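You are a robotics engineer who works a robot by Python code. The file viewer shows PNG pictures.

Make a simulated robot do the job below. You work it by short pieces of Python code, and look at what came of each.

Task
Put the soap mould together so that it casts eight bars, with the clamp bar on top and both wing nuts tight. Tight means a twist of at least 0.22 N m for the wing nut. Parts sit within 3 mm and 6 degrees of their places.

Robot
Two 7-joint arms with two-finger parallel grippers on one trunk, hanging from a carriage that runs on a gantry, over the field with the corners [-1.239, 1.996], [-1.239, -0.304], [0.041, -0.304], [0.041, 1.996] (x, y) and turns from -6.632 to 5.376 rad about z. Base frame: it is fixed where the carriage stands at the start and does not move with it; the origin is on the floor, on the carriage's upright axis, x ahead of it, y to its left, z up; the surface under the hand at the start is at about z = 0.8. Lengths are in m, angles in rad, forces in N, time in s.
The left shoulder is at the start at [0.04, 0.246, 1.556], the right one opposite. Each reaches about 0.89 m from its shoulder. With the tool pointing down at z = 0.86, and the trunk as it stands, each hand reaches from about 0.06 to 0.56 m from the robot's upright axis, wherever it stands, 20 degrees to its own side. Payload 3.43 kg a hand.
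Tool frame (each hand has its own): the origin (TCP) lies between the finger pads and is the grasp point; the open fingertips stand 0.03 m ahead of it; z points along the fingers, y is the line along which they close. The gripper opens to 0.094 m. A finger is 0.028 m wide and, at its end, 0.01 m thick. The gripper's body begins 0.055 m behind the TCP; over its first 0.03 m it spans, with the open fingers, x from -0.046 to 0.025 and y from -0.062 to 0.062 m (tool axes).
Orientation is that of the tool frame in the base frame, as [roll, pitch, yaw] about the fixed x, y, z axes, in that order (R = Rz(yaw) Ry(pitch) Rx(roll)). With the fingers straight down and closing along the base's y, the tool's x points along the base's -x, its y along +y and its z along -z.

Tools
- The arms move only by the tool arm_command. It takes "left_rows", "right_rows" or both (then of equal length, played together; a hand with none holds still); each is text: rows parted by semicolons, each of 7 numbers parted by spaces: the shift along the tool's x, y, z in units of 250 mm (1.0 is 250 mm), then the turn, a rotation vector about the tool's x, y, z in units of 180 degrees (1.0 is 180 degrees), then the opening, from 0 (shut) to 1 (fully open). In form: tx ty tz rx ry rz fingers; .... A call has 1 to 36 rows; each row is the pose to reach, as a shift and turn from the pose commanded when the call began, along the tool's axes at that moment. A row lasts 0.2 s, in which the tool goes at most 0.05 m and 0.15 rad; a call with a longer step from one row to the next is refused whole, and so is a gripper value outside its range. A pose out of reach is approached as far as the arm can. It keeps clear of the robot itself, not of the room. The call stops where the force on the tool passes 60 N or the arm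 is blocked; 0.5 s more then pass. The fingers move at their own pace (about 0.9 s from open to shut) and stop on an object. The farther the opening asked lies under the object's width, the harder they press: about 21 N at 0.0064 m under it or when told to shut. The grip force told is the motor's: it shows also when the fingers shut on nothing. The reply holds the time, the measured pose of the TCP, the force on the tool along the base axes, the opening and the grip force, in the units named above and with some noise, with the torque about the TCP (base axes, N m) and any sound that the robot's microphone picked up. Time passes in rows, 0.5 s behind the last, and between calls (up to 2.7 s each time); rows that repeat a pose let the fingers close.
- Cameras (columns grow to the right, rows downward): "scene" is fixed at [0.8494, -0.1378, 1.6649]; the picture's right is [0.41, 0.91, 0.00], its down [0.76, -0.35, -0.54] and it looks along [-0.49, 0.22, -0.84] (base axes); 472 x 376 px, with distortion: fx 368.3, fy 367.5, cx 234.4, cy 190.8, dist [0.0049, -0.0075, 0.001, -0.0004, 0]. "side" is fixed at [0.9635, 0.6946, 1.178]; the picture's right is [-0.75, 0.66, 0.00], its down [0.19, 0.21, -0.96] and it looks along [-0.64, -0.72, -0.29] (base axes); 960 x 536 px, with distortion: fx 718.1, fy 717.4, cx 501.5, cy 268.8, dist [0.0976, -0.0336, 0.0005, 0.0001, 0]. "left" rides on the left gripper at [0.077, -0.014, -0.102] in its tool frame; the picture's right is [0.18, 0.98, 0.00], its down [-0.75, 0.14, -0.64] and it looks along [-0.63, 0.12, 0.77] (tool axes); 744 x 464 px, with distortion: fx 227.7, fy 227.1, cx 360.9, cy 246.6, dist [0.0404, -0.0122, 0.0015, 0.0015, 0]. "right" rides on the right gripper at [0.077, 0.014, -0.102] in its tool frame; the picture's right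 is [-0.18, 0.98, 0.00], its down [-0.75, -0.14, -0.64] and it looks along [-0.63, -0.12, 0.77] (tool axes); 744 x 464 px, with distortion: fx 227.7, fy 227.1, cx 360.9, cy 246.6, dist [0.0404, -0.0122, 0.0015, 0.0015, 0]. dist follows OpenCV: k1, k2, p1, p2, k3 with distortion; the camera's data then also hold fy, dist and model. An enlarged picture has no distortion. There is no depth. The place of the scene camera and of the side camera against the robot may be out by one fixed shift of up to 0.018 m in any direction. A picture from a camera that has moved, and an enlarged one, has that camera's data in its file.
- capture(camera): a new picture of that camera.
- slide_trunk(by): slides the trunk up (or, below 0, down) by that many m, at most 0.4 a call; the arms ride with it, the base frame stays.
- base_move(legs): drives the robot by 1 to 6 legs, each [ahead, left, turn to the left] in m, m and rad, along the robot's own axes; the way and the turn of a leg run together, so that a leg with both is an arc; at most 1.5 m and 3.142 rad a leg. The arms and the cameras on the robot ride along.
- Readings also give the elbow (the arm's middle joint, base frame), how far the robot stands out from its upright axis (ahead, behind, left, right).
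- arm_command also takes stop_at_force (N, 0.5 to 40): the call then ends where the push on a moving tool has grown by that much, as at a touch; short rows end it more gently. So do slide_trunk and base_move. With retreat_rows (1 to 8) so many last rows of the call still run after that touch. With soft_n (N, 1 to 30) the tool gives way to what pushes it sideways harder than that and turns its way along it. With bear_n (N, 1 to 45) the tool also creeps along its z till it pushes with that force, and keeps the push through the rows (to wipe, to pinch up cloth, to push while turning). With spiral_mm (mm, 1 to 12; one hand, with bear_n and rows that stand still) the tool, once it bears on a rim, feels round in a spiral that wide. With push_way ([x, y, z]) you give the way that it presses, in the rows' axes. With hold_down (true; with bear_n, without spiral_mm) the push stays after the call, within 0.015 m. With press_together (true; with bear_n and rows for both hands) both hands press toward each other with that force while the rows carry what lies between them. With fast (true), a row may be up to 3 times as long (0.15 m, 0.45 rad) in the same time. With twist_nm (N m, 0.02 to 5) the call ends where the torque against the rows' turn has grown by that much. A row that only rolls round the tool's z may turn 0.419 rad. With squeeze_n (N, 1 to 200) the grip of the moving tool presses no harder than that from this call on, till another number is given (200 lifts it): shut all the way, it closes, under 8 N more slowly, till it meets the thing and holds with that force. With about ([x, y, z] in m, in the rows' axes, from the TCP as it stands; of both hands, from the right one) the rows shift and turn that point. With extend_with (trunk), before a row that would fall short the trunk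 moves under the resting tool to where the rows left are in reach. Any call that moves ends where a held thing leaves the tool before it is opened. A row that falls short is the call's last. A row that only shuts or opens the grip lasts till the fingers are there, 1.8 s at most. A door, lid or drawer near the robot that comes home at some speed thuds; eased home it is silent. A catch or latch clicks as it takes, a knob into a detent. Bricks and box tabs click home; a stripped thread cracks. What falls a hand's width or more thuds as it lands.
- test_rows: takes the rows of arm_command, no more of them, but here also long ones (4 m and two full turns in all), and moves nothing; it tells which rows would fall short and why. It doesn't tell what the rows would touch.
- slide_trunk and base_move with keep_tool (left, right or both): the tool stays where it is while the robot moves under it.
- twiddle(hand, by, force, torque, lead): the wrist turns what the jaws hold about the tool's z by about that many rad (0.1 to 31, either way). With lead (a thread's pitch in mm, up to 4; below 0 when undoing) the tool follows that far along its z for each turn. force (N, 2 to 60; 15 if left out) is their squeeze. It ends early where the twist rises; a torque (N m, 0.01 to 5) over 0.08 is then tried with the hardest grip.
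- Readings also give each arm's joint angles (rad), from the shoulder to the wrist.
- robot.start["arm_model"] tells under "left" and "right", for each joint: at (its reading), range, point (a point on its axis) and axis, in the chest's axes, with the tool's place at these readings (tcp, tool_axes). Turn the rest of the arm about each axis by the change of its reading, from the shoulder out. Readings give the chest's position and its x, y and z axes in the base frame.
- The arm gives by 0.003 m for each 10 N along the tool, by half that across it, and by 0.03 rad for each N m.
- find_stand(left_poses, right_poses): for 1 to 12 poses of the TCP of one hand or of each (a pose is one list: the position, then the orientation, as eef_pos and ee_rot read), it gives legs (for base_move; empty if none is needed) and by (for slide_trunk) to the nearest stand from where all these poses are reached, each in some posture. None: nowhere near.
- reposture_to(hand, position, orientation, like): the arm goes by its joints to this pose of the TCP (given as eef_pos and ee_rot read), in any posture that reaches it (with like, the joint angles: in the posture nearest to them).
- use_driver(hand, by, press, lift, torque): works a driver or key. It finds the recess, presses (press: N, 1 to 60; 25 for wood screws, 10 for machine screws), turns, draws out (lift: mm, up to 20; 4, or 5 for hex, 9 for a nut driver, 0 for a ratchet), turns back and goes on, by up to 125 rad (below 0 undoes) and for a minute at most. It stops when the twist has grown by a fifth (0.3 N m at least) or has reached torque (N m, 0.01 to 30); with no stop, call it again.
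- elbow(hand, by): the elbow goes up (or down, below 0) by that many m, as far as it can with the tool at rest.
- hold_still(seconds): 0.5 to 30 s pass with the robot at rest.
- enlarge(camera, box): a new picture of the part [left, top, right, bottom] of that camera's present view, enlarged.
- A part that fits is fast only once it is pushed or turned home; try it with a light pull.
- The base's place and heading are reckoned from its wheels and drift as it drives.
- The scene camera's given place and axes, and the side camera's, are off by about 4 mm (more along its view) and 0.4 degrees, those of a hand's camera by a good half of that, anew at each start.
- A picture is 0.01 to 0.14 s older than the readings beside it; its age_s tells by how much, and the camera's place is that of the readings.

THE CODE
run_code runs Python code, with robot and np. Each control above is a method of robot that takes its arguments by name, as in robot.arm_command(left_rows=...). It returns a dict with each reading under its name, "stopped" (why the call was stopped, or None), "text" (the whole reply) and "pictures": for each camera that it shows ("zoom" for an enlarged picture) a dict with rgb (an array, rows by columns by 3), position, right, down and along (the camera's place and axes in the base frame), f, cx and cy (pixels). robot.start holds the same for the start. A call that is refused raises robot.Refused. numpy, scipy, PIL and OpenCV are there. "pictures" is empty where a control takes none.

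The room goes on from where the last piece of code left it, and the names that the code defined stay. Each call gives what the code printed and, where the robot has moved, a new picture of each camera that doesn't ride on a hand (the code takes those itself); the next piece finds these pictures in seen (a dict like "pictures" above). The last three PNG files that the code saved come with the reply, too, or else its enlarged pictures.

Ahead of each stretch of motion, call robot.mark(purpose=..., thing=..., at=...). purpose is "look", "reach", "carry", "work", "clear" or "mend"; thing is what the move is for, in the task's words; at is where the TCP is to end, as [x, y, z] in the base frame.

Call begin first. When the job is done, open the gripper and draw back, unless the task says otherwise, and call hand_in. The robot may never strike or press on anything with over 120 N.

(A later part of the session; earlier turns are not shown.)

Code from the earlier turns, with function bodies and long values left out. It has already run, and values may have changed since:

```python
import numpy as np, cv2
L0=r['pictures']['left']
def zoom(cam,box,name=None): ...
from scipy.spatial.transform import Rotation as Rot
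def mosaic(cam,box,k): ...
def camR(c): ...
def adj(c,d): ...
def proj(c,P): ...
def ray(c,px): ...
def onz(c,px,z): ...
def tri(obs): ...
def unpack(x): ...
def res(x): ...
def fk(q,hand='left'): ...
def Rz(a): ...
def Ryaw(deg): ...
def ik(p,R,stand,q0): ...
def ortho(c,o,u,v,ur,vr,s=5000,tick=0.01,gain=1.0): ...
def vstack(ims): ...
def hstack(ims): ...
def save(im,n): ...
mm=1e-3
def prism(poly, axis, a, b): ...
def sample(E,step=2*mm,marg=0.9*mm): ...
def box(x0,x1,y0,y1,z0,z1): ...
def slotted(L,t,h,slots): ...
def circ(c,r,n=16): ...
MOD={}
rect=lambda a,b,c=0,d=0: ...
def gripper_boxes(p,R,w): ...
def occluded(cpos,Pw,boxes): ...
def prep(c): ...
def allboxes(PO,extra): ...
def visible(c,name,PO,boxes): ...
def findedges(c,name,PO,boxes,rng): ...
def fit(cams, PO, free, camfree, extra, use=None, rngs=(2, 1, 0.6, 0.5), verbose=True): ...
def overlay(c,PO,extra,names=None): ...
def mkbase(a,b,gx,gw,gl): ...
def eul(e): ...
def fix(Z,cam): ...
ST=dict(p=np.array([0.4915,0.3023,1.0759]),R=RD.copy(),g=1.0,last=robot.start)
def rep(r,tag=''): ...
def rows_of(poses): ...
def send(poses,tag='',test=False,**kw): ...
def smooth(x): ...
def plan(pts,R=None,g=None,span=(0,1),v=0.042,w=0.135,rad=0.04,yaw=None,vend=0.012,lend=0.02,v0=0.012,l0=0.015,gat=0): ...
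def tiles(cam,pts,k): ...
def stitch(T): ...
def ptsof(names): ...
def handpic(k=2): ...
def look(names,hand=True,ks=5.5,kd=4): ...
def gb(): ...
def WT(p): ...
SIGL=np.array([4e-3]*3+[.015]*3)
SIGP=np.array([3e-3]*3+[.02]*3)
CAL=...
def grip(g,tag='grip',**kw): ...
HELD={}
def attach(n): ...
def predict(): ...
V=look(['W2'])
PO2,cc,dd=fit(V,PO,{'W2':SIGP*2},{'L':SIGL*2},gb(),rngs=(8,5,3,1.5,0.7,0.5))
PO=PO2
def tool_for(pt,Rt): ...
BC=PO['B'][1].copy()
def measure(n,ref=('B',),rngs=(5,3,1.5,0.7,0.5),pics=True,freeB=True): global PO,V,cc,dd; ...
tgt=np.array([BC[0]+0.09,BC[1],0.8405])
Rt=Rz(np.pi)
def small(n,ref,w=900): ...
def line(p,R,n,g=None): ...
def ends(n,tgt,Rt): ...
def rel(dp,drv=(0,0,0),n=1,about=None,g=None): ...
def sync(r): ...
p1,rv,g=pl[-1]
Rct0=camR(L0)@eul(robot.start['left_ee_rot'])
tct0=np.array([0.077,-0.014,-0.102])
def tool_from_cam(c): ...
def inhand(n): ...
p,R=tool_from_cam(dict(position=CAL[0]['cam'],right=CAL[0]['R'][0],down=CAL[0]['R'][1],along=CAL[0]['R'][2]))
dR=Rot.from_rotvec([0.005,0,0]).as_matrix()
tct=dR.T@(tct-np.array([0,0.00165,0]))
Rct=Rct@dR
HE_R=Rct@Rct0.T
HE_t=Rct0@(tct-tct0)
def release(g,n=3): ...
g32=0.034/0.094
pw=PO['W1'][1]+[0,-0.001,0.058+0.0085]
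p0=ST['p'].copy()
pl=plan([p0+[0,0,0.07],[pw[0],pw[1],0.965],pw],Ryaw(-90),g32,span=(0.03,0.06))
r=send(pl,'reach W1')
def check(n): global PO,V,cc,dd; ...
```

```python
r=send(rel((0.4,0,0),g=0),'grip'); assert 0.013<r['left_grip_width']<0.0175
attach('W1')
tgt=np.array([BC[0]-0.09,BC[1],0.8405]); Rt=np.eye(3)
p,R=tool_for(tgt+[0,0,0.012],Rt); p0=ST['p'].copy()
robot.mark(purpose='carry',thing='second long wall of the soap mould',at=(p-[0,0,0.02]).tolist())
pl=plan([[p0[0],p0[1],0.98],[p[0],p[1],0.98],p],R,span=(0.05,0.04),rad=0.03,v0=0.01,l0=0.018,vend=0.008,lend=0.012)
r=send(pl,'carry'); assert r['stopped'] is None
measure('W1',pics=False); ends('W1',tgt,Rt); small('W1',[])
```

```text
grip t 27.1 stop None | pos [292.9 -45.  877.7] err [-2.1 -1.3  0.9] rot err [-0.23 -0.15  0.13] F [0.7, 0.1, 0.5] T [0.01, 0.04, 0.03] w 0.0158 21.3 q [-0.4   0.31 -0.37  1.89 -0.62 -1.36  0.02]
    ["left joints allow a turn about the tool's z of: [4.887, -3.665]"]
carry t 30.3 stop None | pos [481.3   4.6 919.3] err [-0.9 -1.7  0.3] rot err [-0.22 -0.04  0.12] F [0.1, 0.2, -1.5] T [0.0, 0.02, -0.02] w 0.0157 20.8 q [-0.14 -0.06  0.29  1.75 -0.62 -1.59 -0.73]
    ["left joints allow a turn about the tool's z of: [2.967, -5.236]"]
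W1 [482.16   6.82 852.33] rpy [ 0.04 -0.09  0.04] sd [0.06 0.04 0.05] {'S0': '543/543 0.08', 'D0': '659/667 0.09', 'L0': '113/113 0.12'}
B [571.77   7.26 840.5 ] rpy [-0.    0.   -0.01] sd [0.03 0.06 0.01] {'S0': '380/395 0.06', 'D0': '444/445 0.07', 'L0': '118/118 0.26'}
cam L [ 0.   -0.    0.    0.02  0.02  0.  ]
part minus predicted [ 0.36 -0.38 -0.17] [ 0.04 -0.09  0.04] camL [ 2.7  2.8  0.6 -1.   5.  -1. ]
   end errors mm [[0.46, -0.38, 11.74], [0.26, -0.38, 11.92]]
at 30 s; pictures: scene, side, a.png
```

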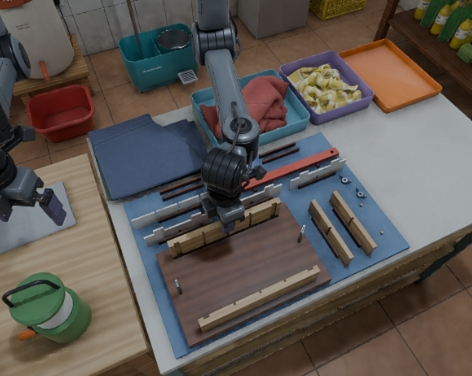

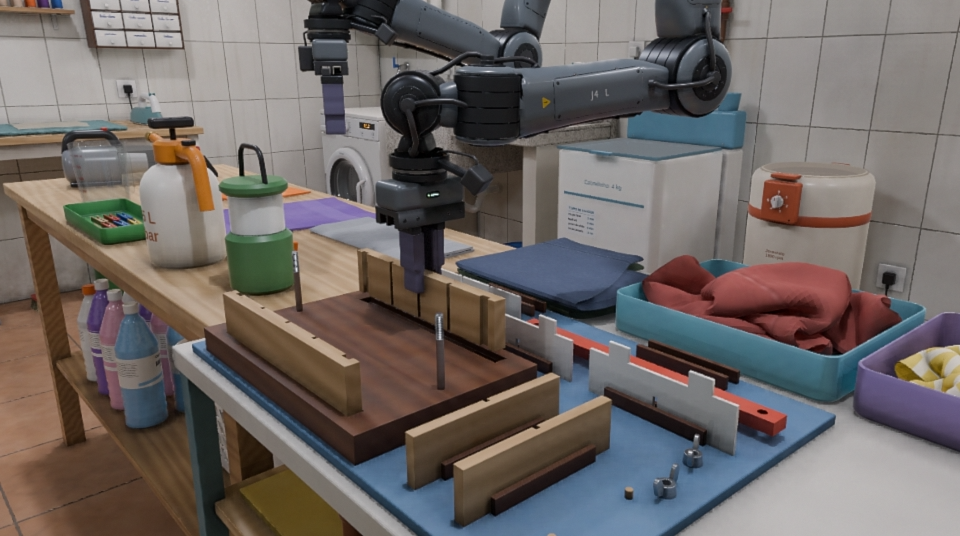

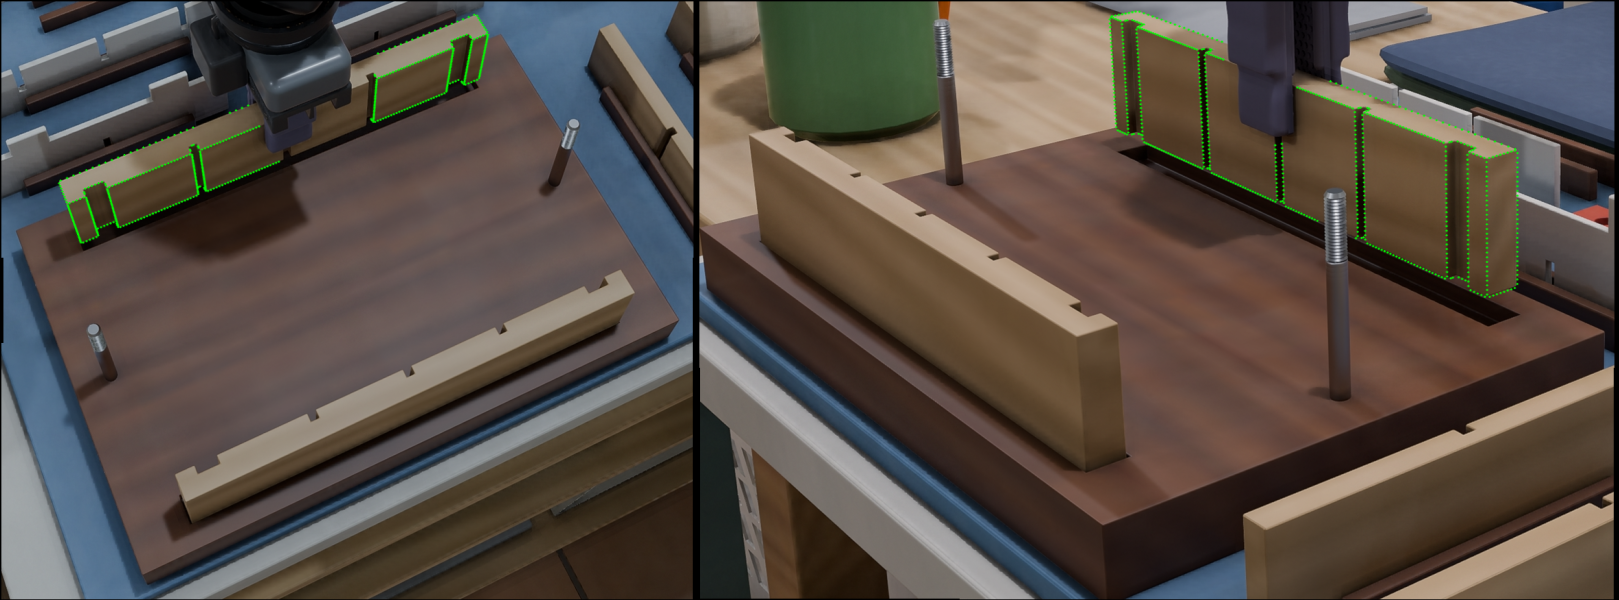

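```python
def insert(dp,zs,drv=(0,0,0),F=8,about=None,tag='insert',nfirst=2):
    off=np.array(ST['last']['left_eef_pos'])-ST['p']
    pl=rel(dp,drv,n=nfirst,about=about); p1,rv,g=pl[-1]; z0=ST['p'][2]
    pl+=[(np.array([p1[0],p1[1],z0-z*mm]),rv,g) for z in zs]
    r=send(pl,tag,stop_at_force=F)
    if r['stopped']: ST['p'][2]=r['left_eef_pos'][2]-off[2]
    return r
r=insert((-0.4,0.35,-8),(11,13,16,19,20.5,22))
measure('W1',pics=False,rngs=(6,4,2,1,0.6)); ends('W1',tgt,Rt); small('W1',[])
```

```text
insert t 32.2 stop stopped in row 7 (left hand): the force on the tool changed by as much as was asked; the commanded pose now lies on the row's line, as far along as the tool got | pos [481.5   6.  903.7] err [-0.3 -0.6  6.7] rot err [0.07 0.07 0.12] F [-0.2, -1.2, 1.3] T [0.18, 0.02, 0.06] w 0.0157 21.5 q [-0.15 -0.02  0.26  1.7  -0.6  -1.54 -0.71]
    ["left joints allow a turn about the tool's z of: [3.142, -5.585]", "stopped in row 7 (left hand): the force on the tool changed by as much as was asked; the commanded pose now lies on the row's line, as far along as the tool got"]
W1 [481.87   8.64 836.05] rpy [1.52 0.1  0.08] sd [0.08 0.05 0.06] {'S0': '399/400 0.08', 'D0': '511/521 0.06', 'L0': '109/109 0.11'}
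B [571.77   7.26 840.5 ] rpy [-0.    0.   -0.01] sd [0.03 0.06 0.01] {'S0': '344/359 0.07', 'D0': '362/365 0.06', 'L0': '90/91 0.29'}
cam L [ 0.    0.   -0.   -0.02  0.01  0.01]
part minus predicted [ 0.11  1.48 -0.68] [1.49 0.19 0.04] camL [ 2.3  3.  -1.4 -1.7  3.7 -2.6]
   end errors mm [[0.26, 1.49, -8.17], [-0.11, 1.39, -0.72]]
at 32 s; pictures: scene, side, a.png
```

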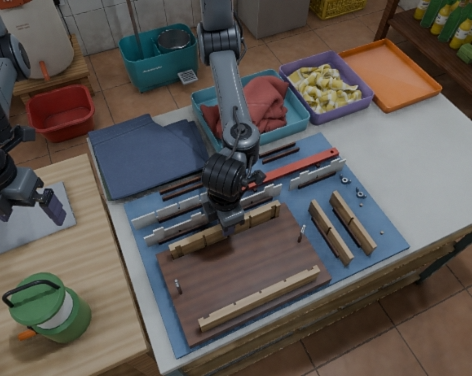

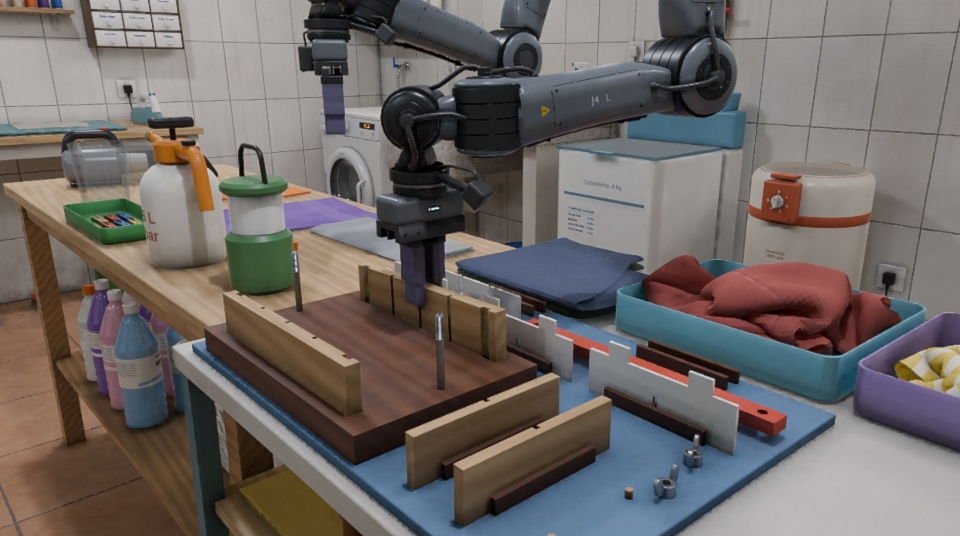

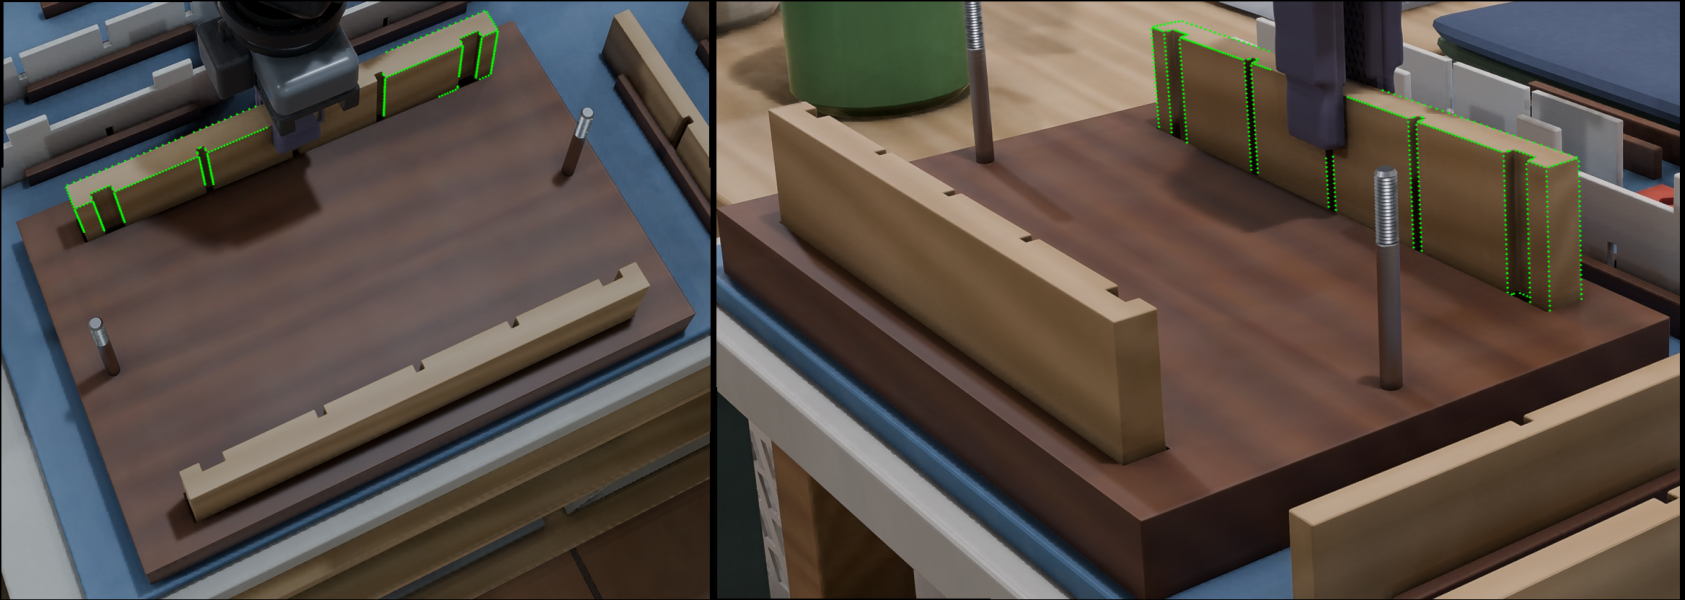

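```python
robot.mark(purpose='work',thing='second long wall of the soap mould',at=(ST['p']+[0,-0.0014,-0.004]).tolist())
r=insert((0,-1.3,0.3),(0.5,2,3.5,5,6.5),drv=(-0.6,0,0),about=PO['W1'][1],F=12)
PO['W1'][1]=np.array([0.4819,0.0072,0.8325]); PO['W1'][2]=np.eye(3); attach('W1')
measure('W1',pics=False,rngs=(6,4,2,1,0.6)); ends('W1',tgt,Rt); small('W1',[])
```

```text
insert t 33.8 stop None | pos [481.8   4.4 900. ] err [ 0.  -1.6  3.1] rot err [-0.31  0.02  0.01] F [-2.1, 0.8, 5.2] T [-0.14, 0.13, -0.03] w 0.0157 20.9 q [-0.15 -0.03  0.27  1.69 -0.61 -1.52 -0.72]
    ["left joints allow a turn about the tool's z of: [3.84, -4.363]"]
W1 [482.04   7.03 832.4 ] rpy [-0.    0.09 -0.01] sd [0.1  0.05 0.07] {'S0': '397/397 0.09', 'D0': '472/485 0.06', 'L0': '91/91 0.04'}
B [571.78   7.28 840.5 ] rpy [-0.    0.   -0.01] sd [0.03 0.06 0.01] {'S0': '353/368 0.07', 'D0': '370/373 0.05', 'L0': '86/87 0.34'}
cam L [ 0.02  0.    0.01  0.01  0.08 -0.02]
part minus predicted [ 0.14 -0.17 -0.1 ] [-0.    0.09 -0.01] camL [ 1.   2.2 -0.5 -0.1  3.7 -0. ]
   end errors mm [[0.21, -0.17, -8.1], [0.28, -0.17, -8.1]]
at 34 s; pictures: scene, side, a.png
```

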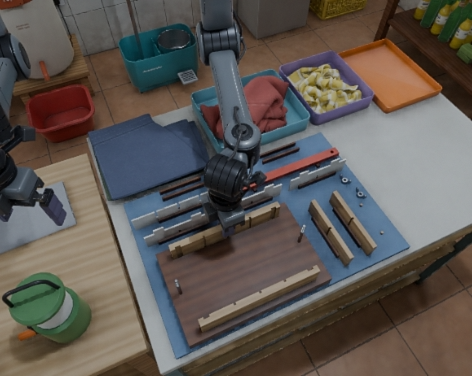

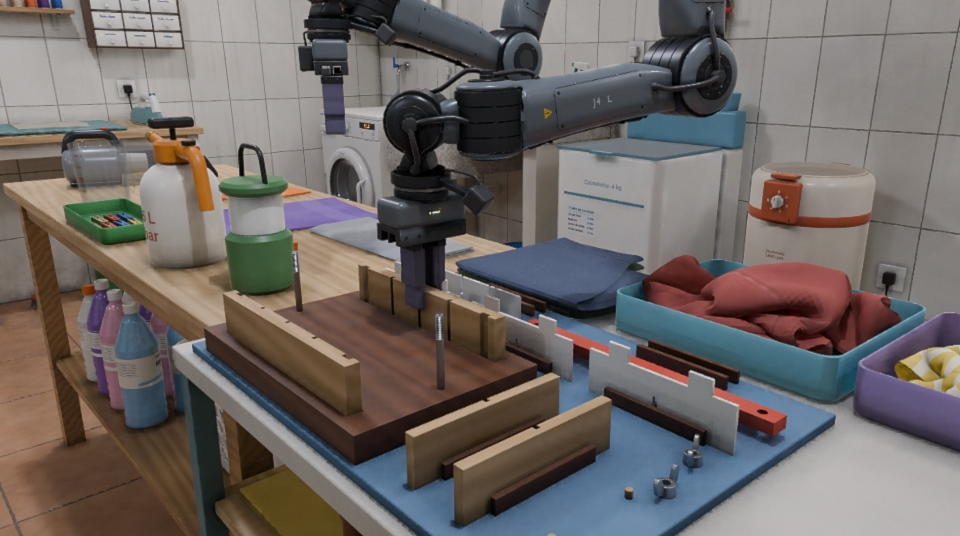

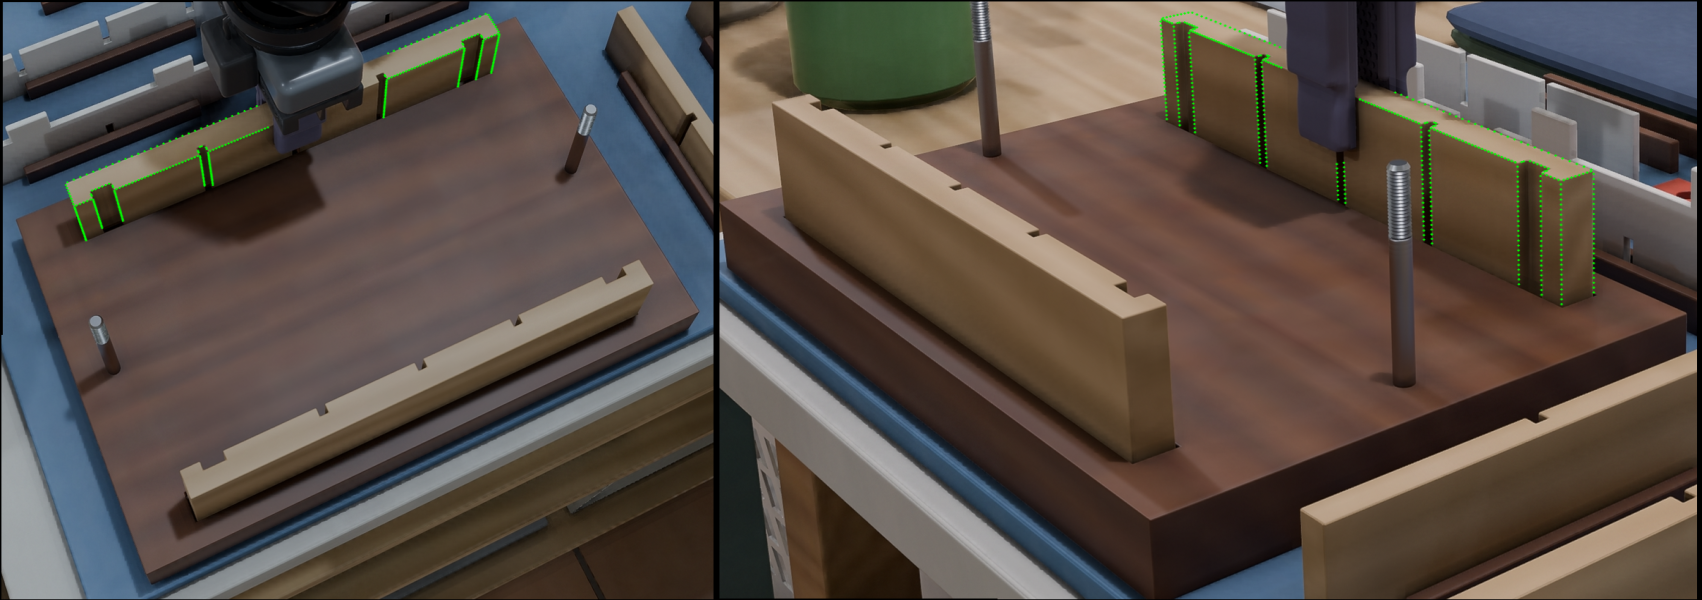

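```python
def letgo(thing,g):
    robot.mark(purpose='clear',thing=thing,at=(ST['p']+[0,0,0.05]).tolist()); HELD.clear()
    r=send(release(g,1),'open'); return r
g30=0.030/0.094
letgo('second long wall of the soap mould',g30)
pw=PO['E1'][1]+[-0.024,-0.001,0.05+0.008]; p0=ST['p'].copy()
robot.mark(purpose='reach',thing='end wall of the soap mould',at=pw.tolist())
pl=plan([[p0[0],p0[1],0.972],[pw[0],pw[1],0.972],pw],Ryaw(0),g30,span=(0.035,0.05),yaw=90)
r=send(pl,'reach E1')
pt,Rtool=check('E1')
```

```text
open t 34.8 stop None | pos [481.9   4.2 900.1] err [ 0.1 -1.8  3.2] rot err [-0.42  0.02  0.01] F [0.4, 0.0, 0.2] T [0.0, 0.0, -0.03] w 0.0306 0.1 q [-0.15 -0.03  0.27  1.69 -0.61 -1.52 -0.72]
    ["left joints allow a turn about the tool's z of: [3.142, -4.538]"]
reach E1 t 38.8 stop None | pos [553.7 241.6 869. ] err [-2.1  0.3  0.5] rot err [-0.21  0.17  0.21] F [0.3, -1.3, -0.3] T [0.0, 0.0, -0.01] w 0.0306 0.1 q [ 0.02  0.03  0.82  1.41 -0.08 -1.45 -0.23]
    ["left joints allow a turn about the tool's z of: [4.887, -5.76]"]
E1 [579.72 242.12 810.51] rpy [ -0.08  -0.05 -90.  ] sd [0.09 0.18 0.08] {'S0': '142/145 0.14', 'D0': '151/151 0.13', 'L0': '95/142 0.08'}
cam L [-0.99  1.63 -0.95 -5.34  1.66 -2.67]
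   tool by camera [553.6 242.8 869.5] minus cmd [-2.2  1.5  1. ] [-0.46  0.    0.1 ] | part top in tool [-26.2   -0.64   9.  ] normal in tool [ 0.0018 -1.      0.0072] up [-0.0012 -0.0072 -1.    ]
at 39 s; pictures: scene, side, a.png
```

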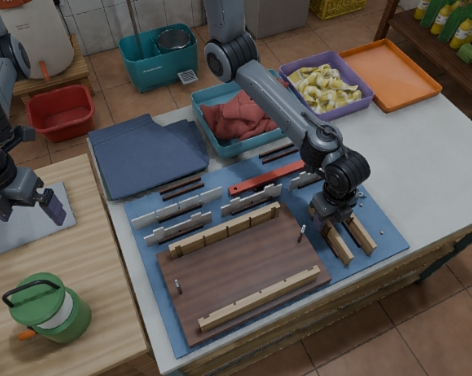

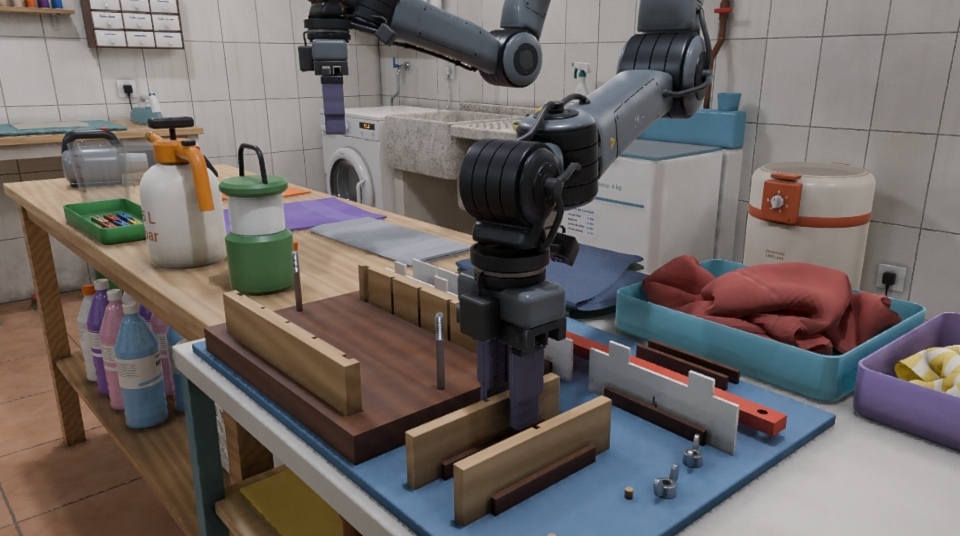

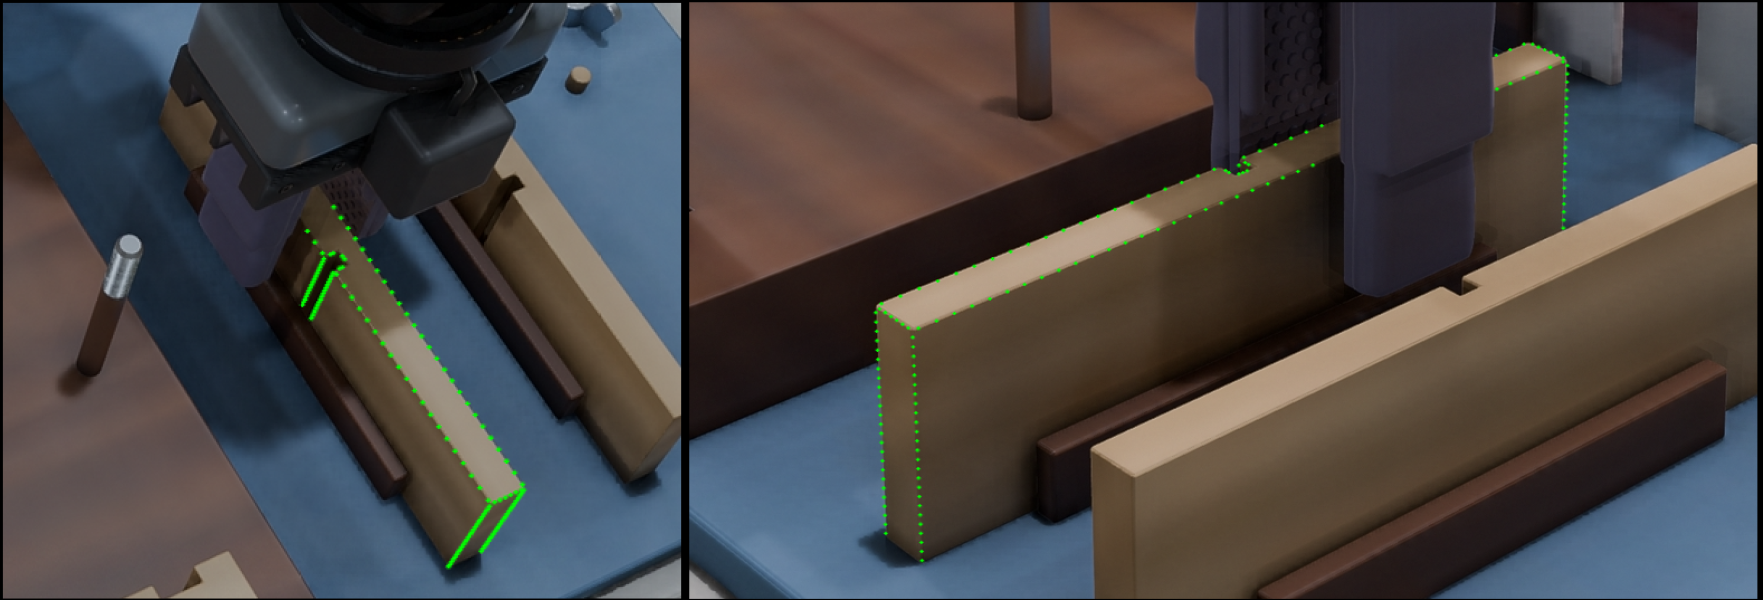

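```python
def wp(n,l): return PO[n][1]+PO[n][2]@np.array(l)
def cross_target(yl,flip):
    a=wp('W1',(0.003,yl,0.058)); b=wp('W2',(0.003,-yl,0.058)); dv=b-a
    yaw=np.arctan2(dv[1],dv[0]); print('   slot span %.2f yaw %.2f'%(np.linalg.norm(dv)*1e3,np.degrees(yaw)),np.round((a+b)/2*1e3,2))
    return (a+b)/2,Rz(yaw+(np.pi/2 if flip else -np.pi/2))
r=send(rel((0,-0.3,0),g=0),'grip'); assert 0.009<r['left_grip_width']<0.0135
attach('E1')
tgt,Rt=cross_target(0.122,False)
p,R=tool_for(tgt+[0,0,0.010],Rt); p0=ST['p'].copy()
robot.mark(purpose='carry',thing='end wall of the soap mould',at=(p-[0,0,0.06]).tolist())
pl=plan([[p0[0],p0[1],1.0],[p[0],p[1],1.0],p],R,span=(0.05,0.04),rad=0.024,v0=0.01,l0=0.018,vend=0.008,lend=0.014)
r=send(pl,'carry'); assert r['stopped'] is None
measure('E1',ref=('W1','W2'),pics=False); tgt,Rt=cross_target(0.122,False); ends('E1',tgt,Rt); small('E1',[])
```

```text
grip t 39.9 stop None | pos [554.6 241.4 868.3] err [-1.2  0.4 -0.2] rot err [-0.21  0.06  0.21] F [0.6, 1.1, -0.1] T [0.0, -0.03, -0.02] w 0.0111 21.1 q [ 0.02  0.03  0.81  1.41 -0.07 -1.45 -0.23]
    ["left joints allow a turn about the tool's z of: [4.887, -5.76]"]
   slot span 174.26 yaw 0.18 [572.29 129.3  890.5 ]
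carry t 45.1 stop None | pos [546.8 127.7 957.6] err [-1.5 -0.3 -0.9] rot err [-0.26  0.25  0.02] F [0.7, 1.1, -1.0] T [0.02, -0.01, 0.03] w 0.0111 21.2 q [ 0.23  1.06 -0.59  1.62 -1.28 -0.51  2.27]
    ["left joints allow a turn about the tool's z of: [5.411, -0.698]"]
E1 [572.22 128.73 899.4 ] rpy [ -0.12   0.35 -90.01] sd [0.09 0.11 0.07] {'S0': '185/188 0.13', 'D0': '199/200 0.20', 'L0': '55/103 0.11'}
W1 [482.17   6.95 832.4 ] rpy [ 0.03  0.02 -0.03] sd [0.09 0.05 0.07] {'S0': '406/406 0.09', 'D0': '296/307 0.10', 'L0': '236/276 0.06'}
W2 [662.56   7.68 832.56] rpy [ -0.02   0.19 179.98] sd [0.13 0.08 0.06] {'S0': '316/337 0.14', 'D0': '324/324 0.05', 'L0': '274/275 0.09'}
cam L [ 0.12  0.08 -0.02 -0.14  0.38  0.29]
part minus predicted [-0.07 -0.57 -1.1 ] [ 0.35  0.12 -0.19] camL [-0.4  2.4  0.3 -5.2 -0.7 -0.8]
   slot span 174.16 yaw 0.24 [572.33 129.29 890.52]
   end errors mm [[-0.11, -0.18, 9.06], [-0.11, -0.95, 8.69]]
at 45 s; pictures: scene, side, a.png
```

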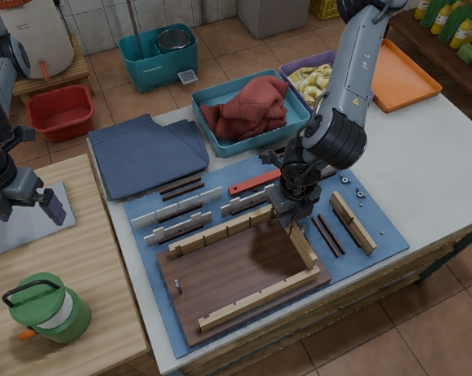

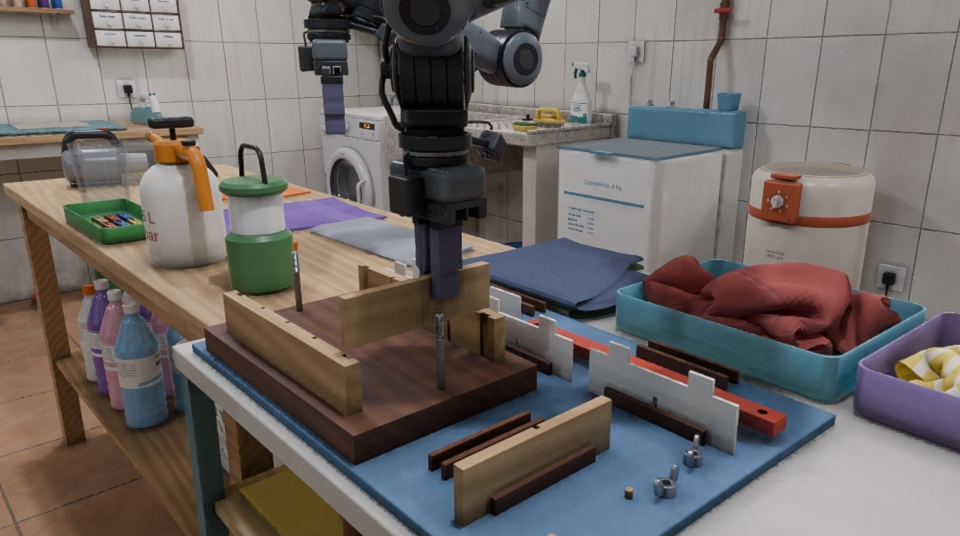

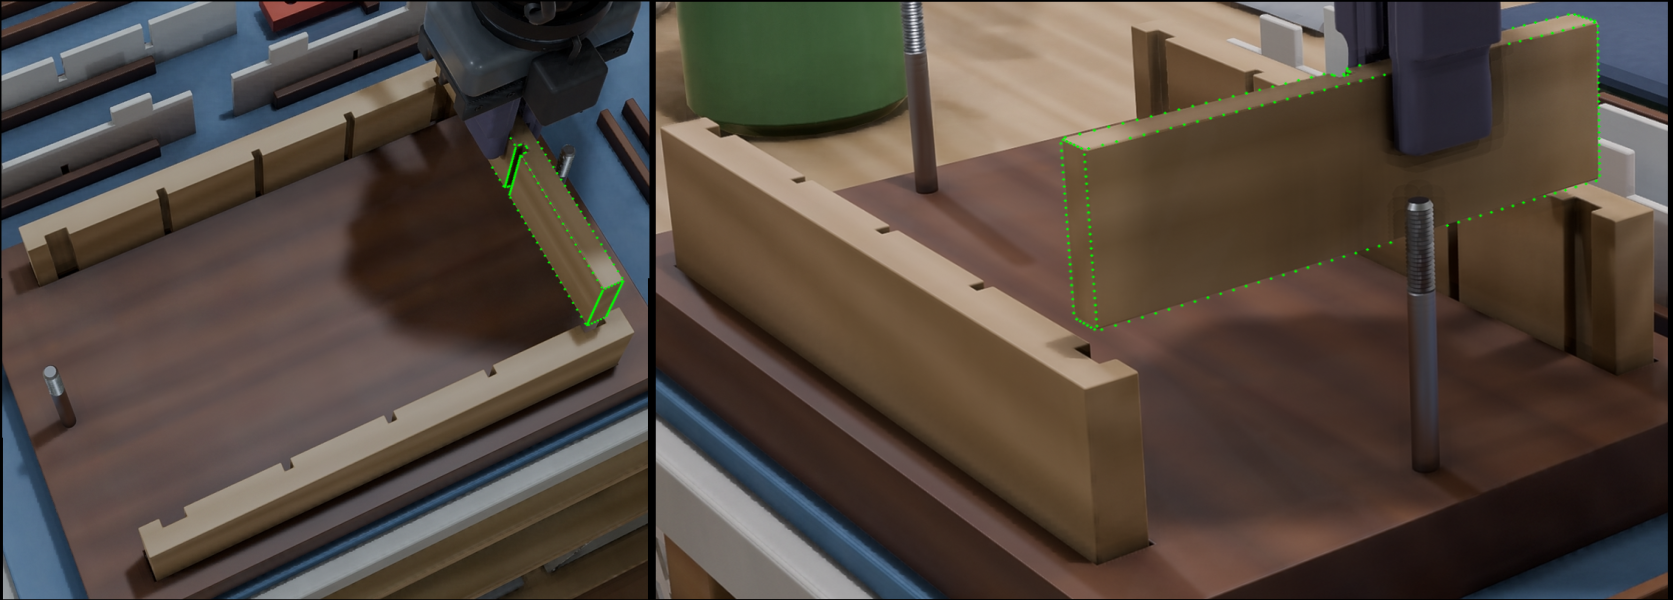

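```python
def trim(n,tgt,Rt,h,gain=0.7,rows=2,tilt=0.5):
    m,t,R=PO[n]; e=(tgt-t)*1e3; rv=np.degrees(Rot.from_matrix(Rt@R.T).as_rotvec())
    dp=(e[0]*gain,e[1]*gain,e[2]+h); drv=(rv[0]*tilt,rv[1]*tilt,rv[2]*gain); print('   trim',np.round(dp,2),np.round(drv,2))
    return send(rel(dp,drv,n=rows,about=t),'trim')
r=trim('E1',tgt,Rt,1.6,tilt=0)
measure('E1',ref=('W1','W2'),pics=False,rngs=(3,2,1,0.6)); tgt,Rt=cross_target(0.122,False); ends('E1',tgt,Rt); small('E1',[])
```

```text
trim [ 0.08  0.39 -7.28] [-0.   -0.    0.18]
trim t 45.8 stop None | pos [546.8 126.6 952.1] err [-1.6 -1.8  0.9] rot err [-0.26  0.25 -0.15] F [-0.6, -0.1, 0.0] T [-0.01, 0.01, -0.03] w 0.0111 21.1 q [ 0.23  1.05 -0.59  1.61 -1.26 -0.52  2.26]
    ["left joints allow a turn about the tool's z of: [5.411, -0.873]"]
E1 [572.43 129.   892.64] rpy [ -0.11   0.36 -90.04] sd [0.09 0.11 0.07] {'S0': '183/188 0.14', 'D0': '194/200 0.20', 'L0': '53/99 0.12'}
W1 [482.14   6.93 832.4 ] rpy [ 0.02  0.05 -0.03] sd [0.09 0.05 0.07] {'S0': '405/405 0.09', 'D0': '311/324 0.08', 'L0': '223/260 0.05'}
W2 [662.61   7.67 832.53] rpy [ -0.02   0.25 179.99] sd [0.13 0.08 0.06] {'S0': '311/324 0.15', 'D0': '318/318 0.05', 'L0': '248/249 0.07'}
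cam L [-0.02 -0.01 -0.02  0.04 -0.09  0.  ]
part minus predicted [ 0.13 -0.13  0.51] [ 0.01 -0.01 -0.21] camL [-1.1  0.4  0.3 -5.  -0.3 -2.1]
   slot span 174.13 yaw 0.24 [572.32 129.28 890.5 ]
   end errors mm [[0.11, 0.14, 2.31], [0.11, -0.71, 1.97]]
at 46 s; pictures: scene, side, a.png
```

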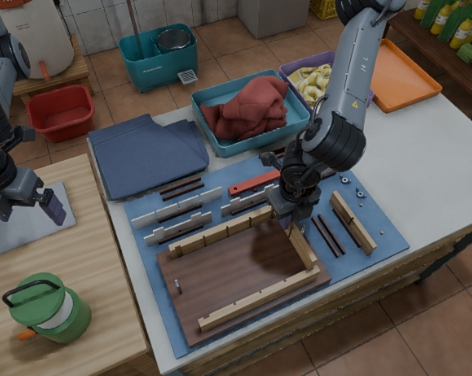

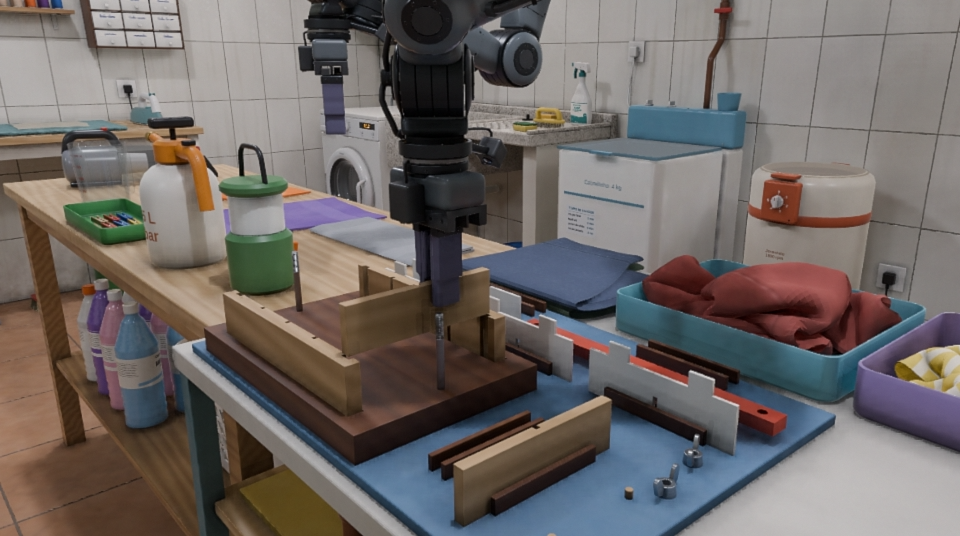

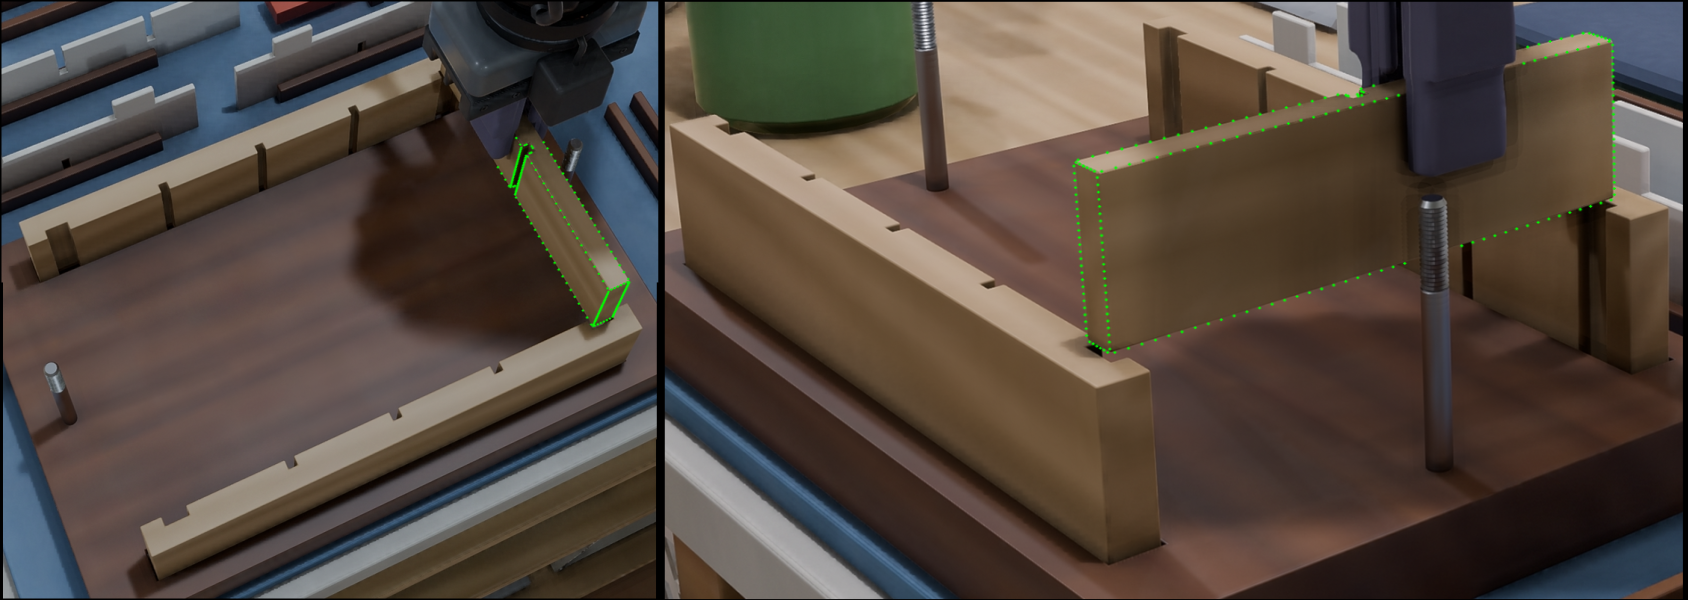

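```python
r=insert((-0.05,0.35,-1.0),(3,5,7),drv=(0,0,0.12),about=PO['E1'][1],F=4,nfirst=1)
measure('E1',ref=('W1','W2'),pics=False,rngs=(4,2,1,0.6)); tgt,Rt=cross_target(0.122,False); ends('E1',tgt,Rt); small('E1',[])
```

```text
insert t 47.0 stop None | pos [548.1 128.6 944.6] err [-0.3 -0.1  0.4] rot err [-0.26  0.25 -0.27] F [0.3, 0.6, -1.4] T [-0.02, -0.01, 0.02] w 0.0111 21.2 q [ 0.23  1.04 -0.6   1.59 -1.24 -0.52  2.23]
    ["left joints allow a turn about the tool's z of: [5.411, -0.873]"]
E1 [572.84 129.84 885.25] rpy [ -0.13   0.32 -89.96] sd [0.09 0.11 0.08] {'S0': '172/176 0.14', 'D0': '178/184 0.16', 'L0': '52/93 0.11'}
W1 [482.11   7.02 832.39] rpy [ 0.    0.09 -0.03] sd [0.09 0.05 0.08] {'S0': '410/410 0.08', 'D0': '321/332 0.07', 'L0': '207/242 0.05'}
W2 [662.64   7.64 832.53] rpy [ -0.01   0.29 179.99] sd [0.13 0.08 0.06] {'S0': '307/320 0.16', 'D0': '316/316 0.04', 'L0': '210/210 0.08'}
cam L [ 0.01  0.02 -0.   -0.05  0.01  0.02]
part minus predicted [ 0.46  0.49 -0.39] [-0.03  0.01 -0.04] camL [-1.8  2.3 -1.  -4.2 -0.3 -0.7]
   slot span 174.09 yaw 0.20 [572.31 129.32 890.46]
   end errors mm [[0.52, 0.76, -5.02], [0.52, 0.27, -5.41]]
at 47 s; pictures: scene, side, a.png
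```

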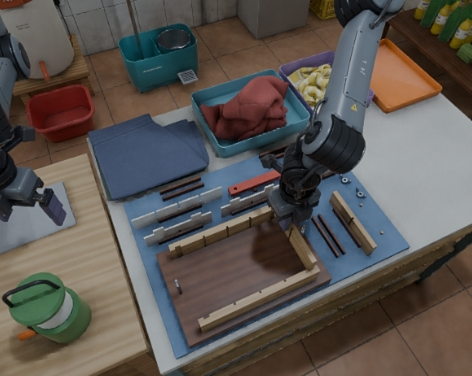

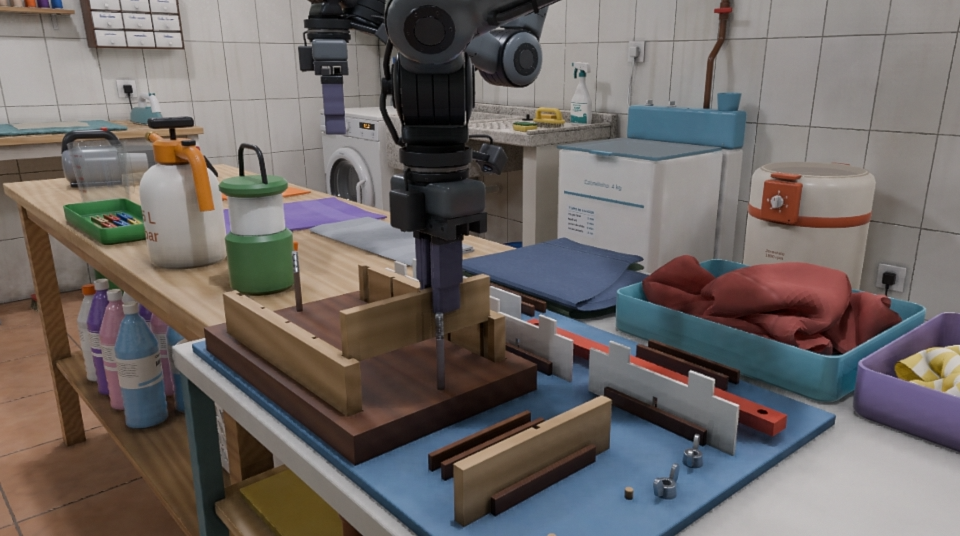

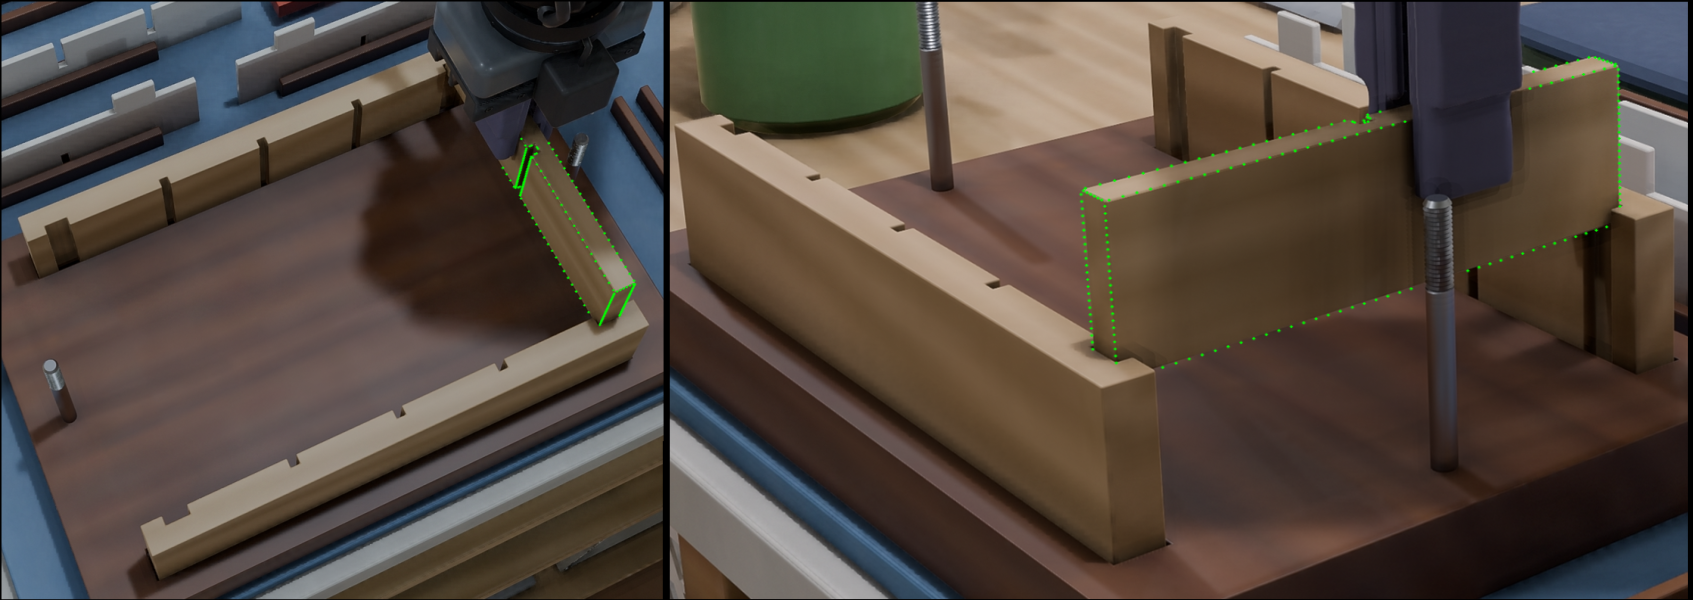

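```python
r=insert((-0.4,-0.4,-15),(20,25,30,35,40,43,45,46.5,47.5),F=8,nfirst=3)
measure('E1',ref=('W1','W2'),pics=False,rngs=(4,2,1,0.6)); tgt,Rt=cross_target(0.122,False); ends('E1',tgt,Rt); small('E1',[])
```

```text
insert t 50.2 stop stopped in row 12 (left hand): the force on the tool changed by as much as was asked; the commanded pose now lies on the row's line, as far along as the tool got | pos [546.9 127.3 899.3] err [-1.1 -1.   2.6] rot err [-0.26  0.25 -0.27] F [-1.3, 1.1, 1.2] T [0.05, 0.08, -0.02] w 0.0111 21.0 q [ 0.22  0.96 -0.64  1.46 -1.13 -0.54  2.11]
    ["left joints allow a turn about the tool's z of: [5.411, -5.585]", "stopped in row 12 (left hand): the force on the tool changed by as much as was asked; the commanded pose now lies on the row's line, as far along as the tool got"]
E1 [572.36 129.01 840.6 ] rpy [  0.03   0.59 -89.94] sd [0.14 0.3  0.08] {'S0': '106/106 0.12', 'D0': '80/80 0.08', 'L0': '32/34 0.04'}
W1 [482.18   6.79 832.42] rpy [ 0.03  0.04 -0.06] sd [0.07 0.05 0.08] {'S0': '401/401 0.08', 'D0': '329/341 0.08', 'L0': '208/227 0.09'}
W2 [662.64   7.25 832.54] rpy [ -0.01   0.29 179.98] sd [0.14 0.09 0.06] {'S0': '315/334 0.16', 'D0': '320/321 0.04', 'L0': '44/44 0.07'}
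cam L [ 0.1  -0.2   0.13  0.27  0.62 -0.07]
part minus predicted [-0.08 -0.43  0.65] [ 0.27 -0.16  0.02] camL [-0.4  1.1 -0.4 -5.9 -0.7 -1.1]
   slot span 174.03 yaw 0.16 [572.37 129.   890.52]
   end errors mm [[-0.02, 0.17, -49.97], [-0.02, -0.14, -49.87]]
at 50 s; pictures: scene, side, a.png
```

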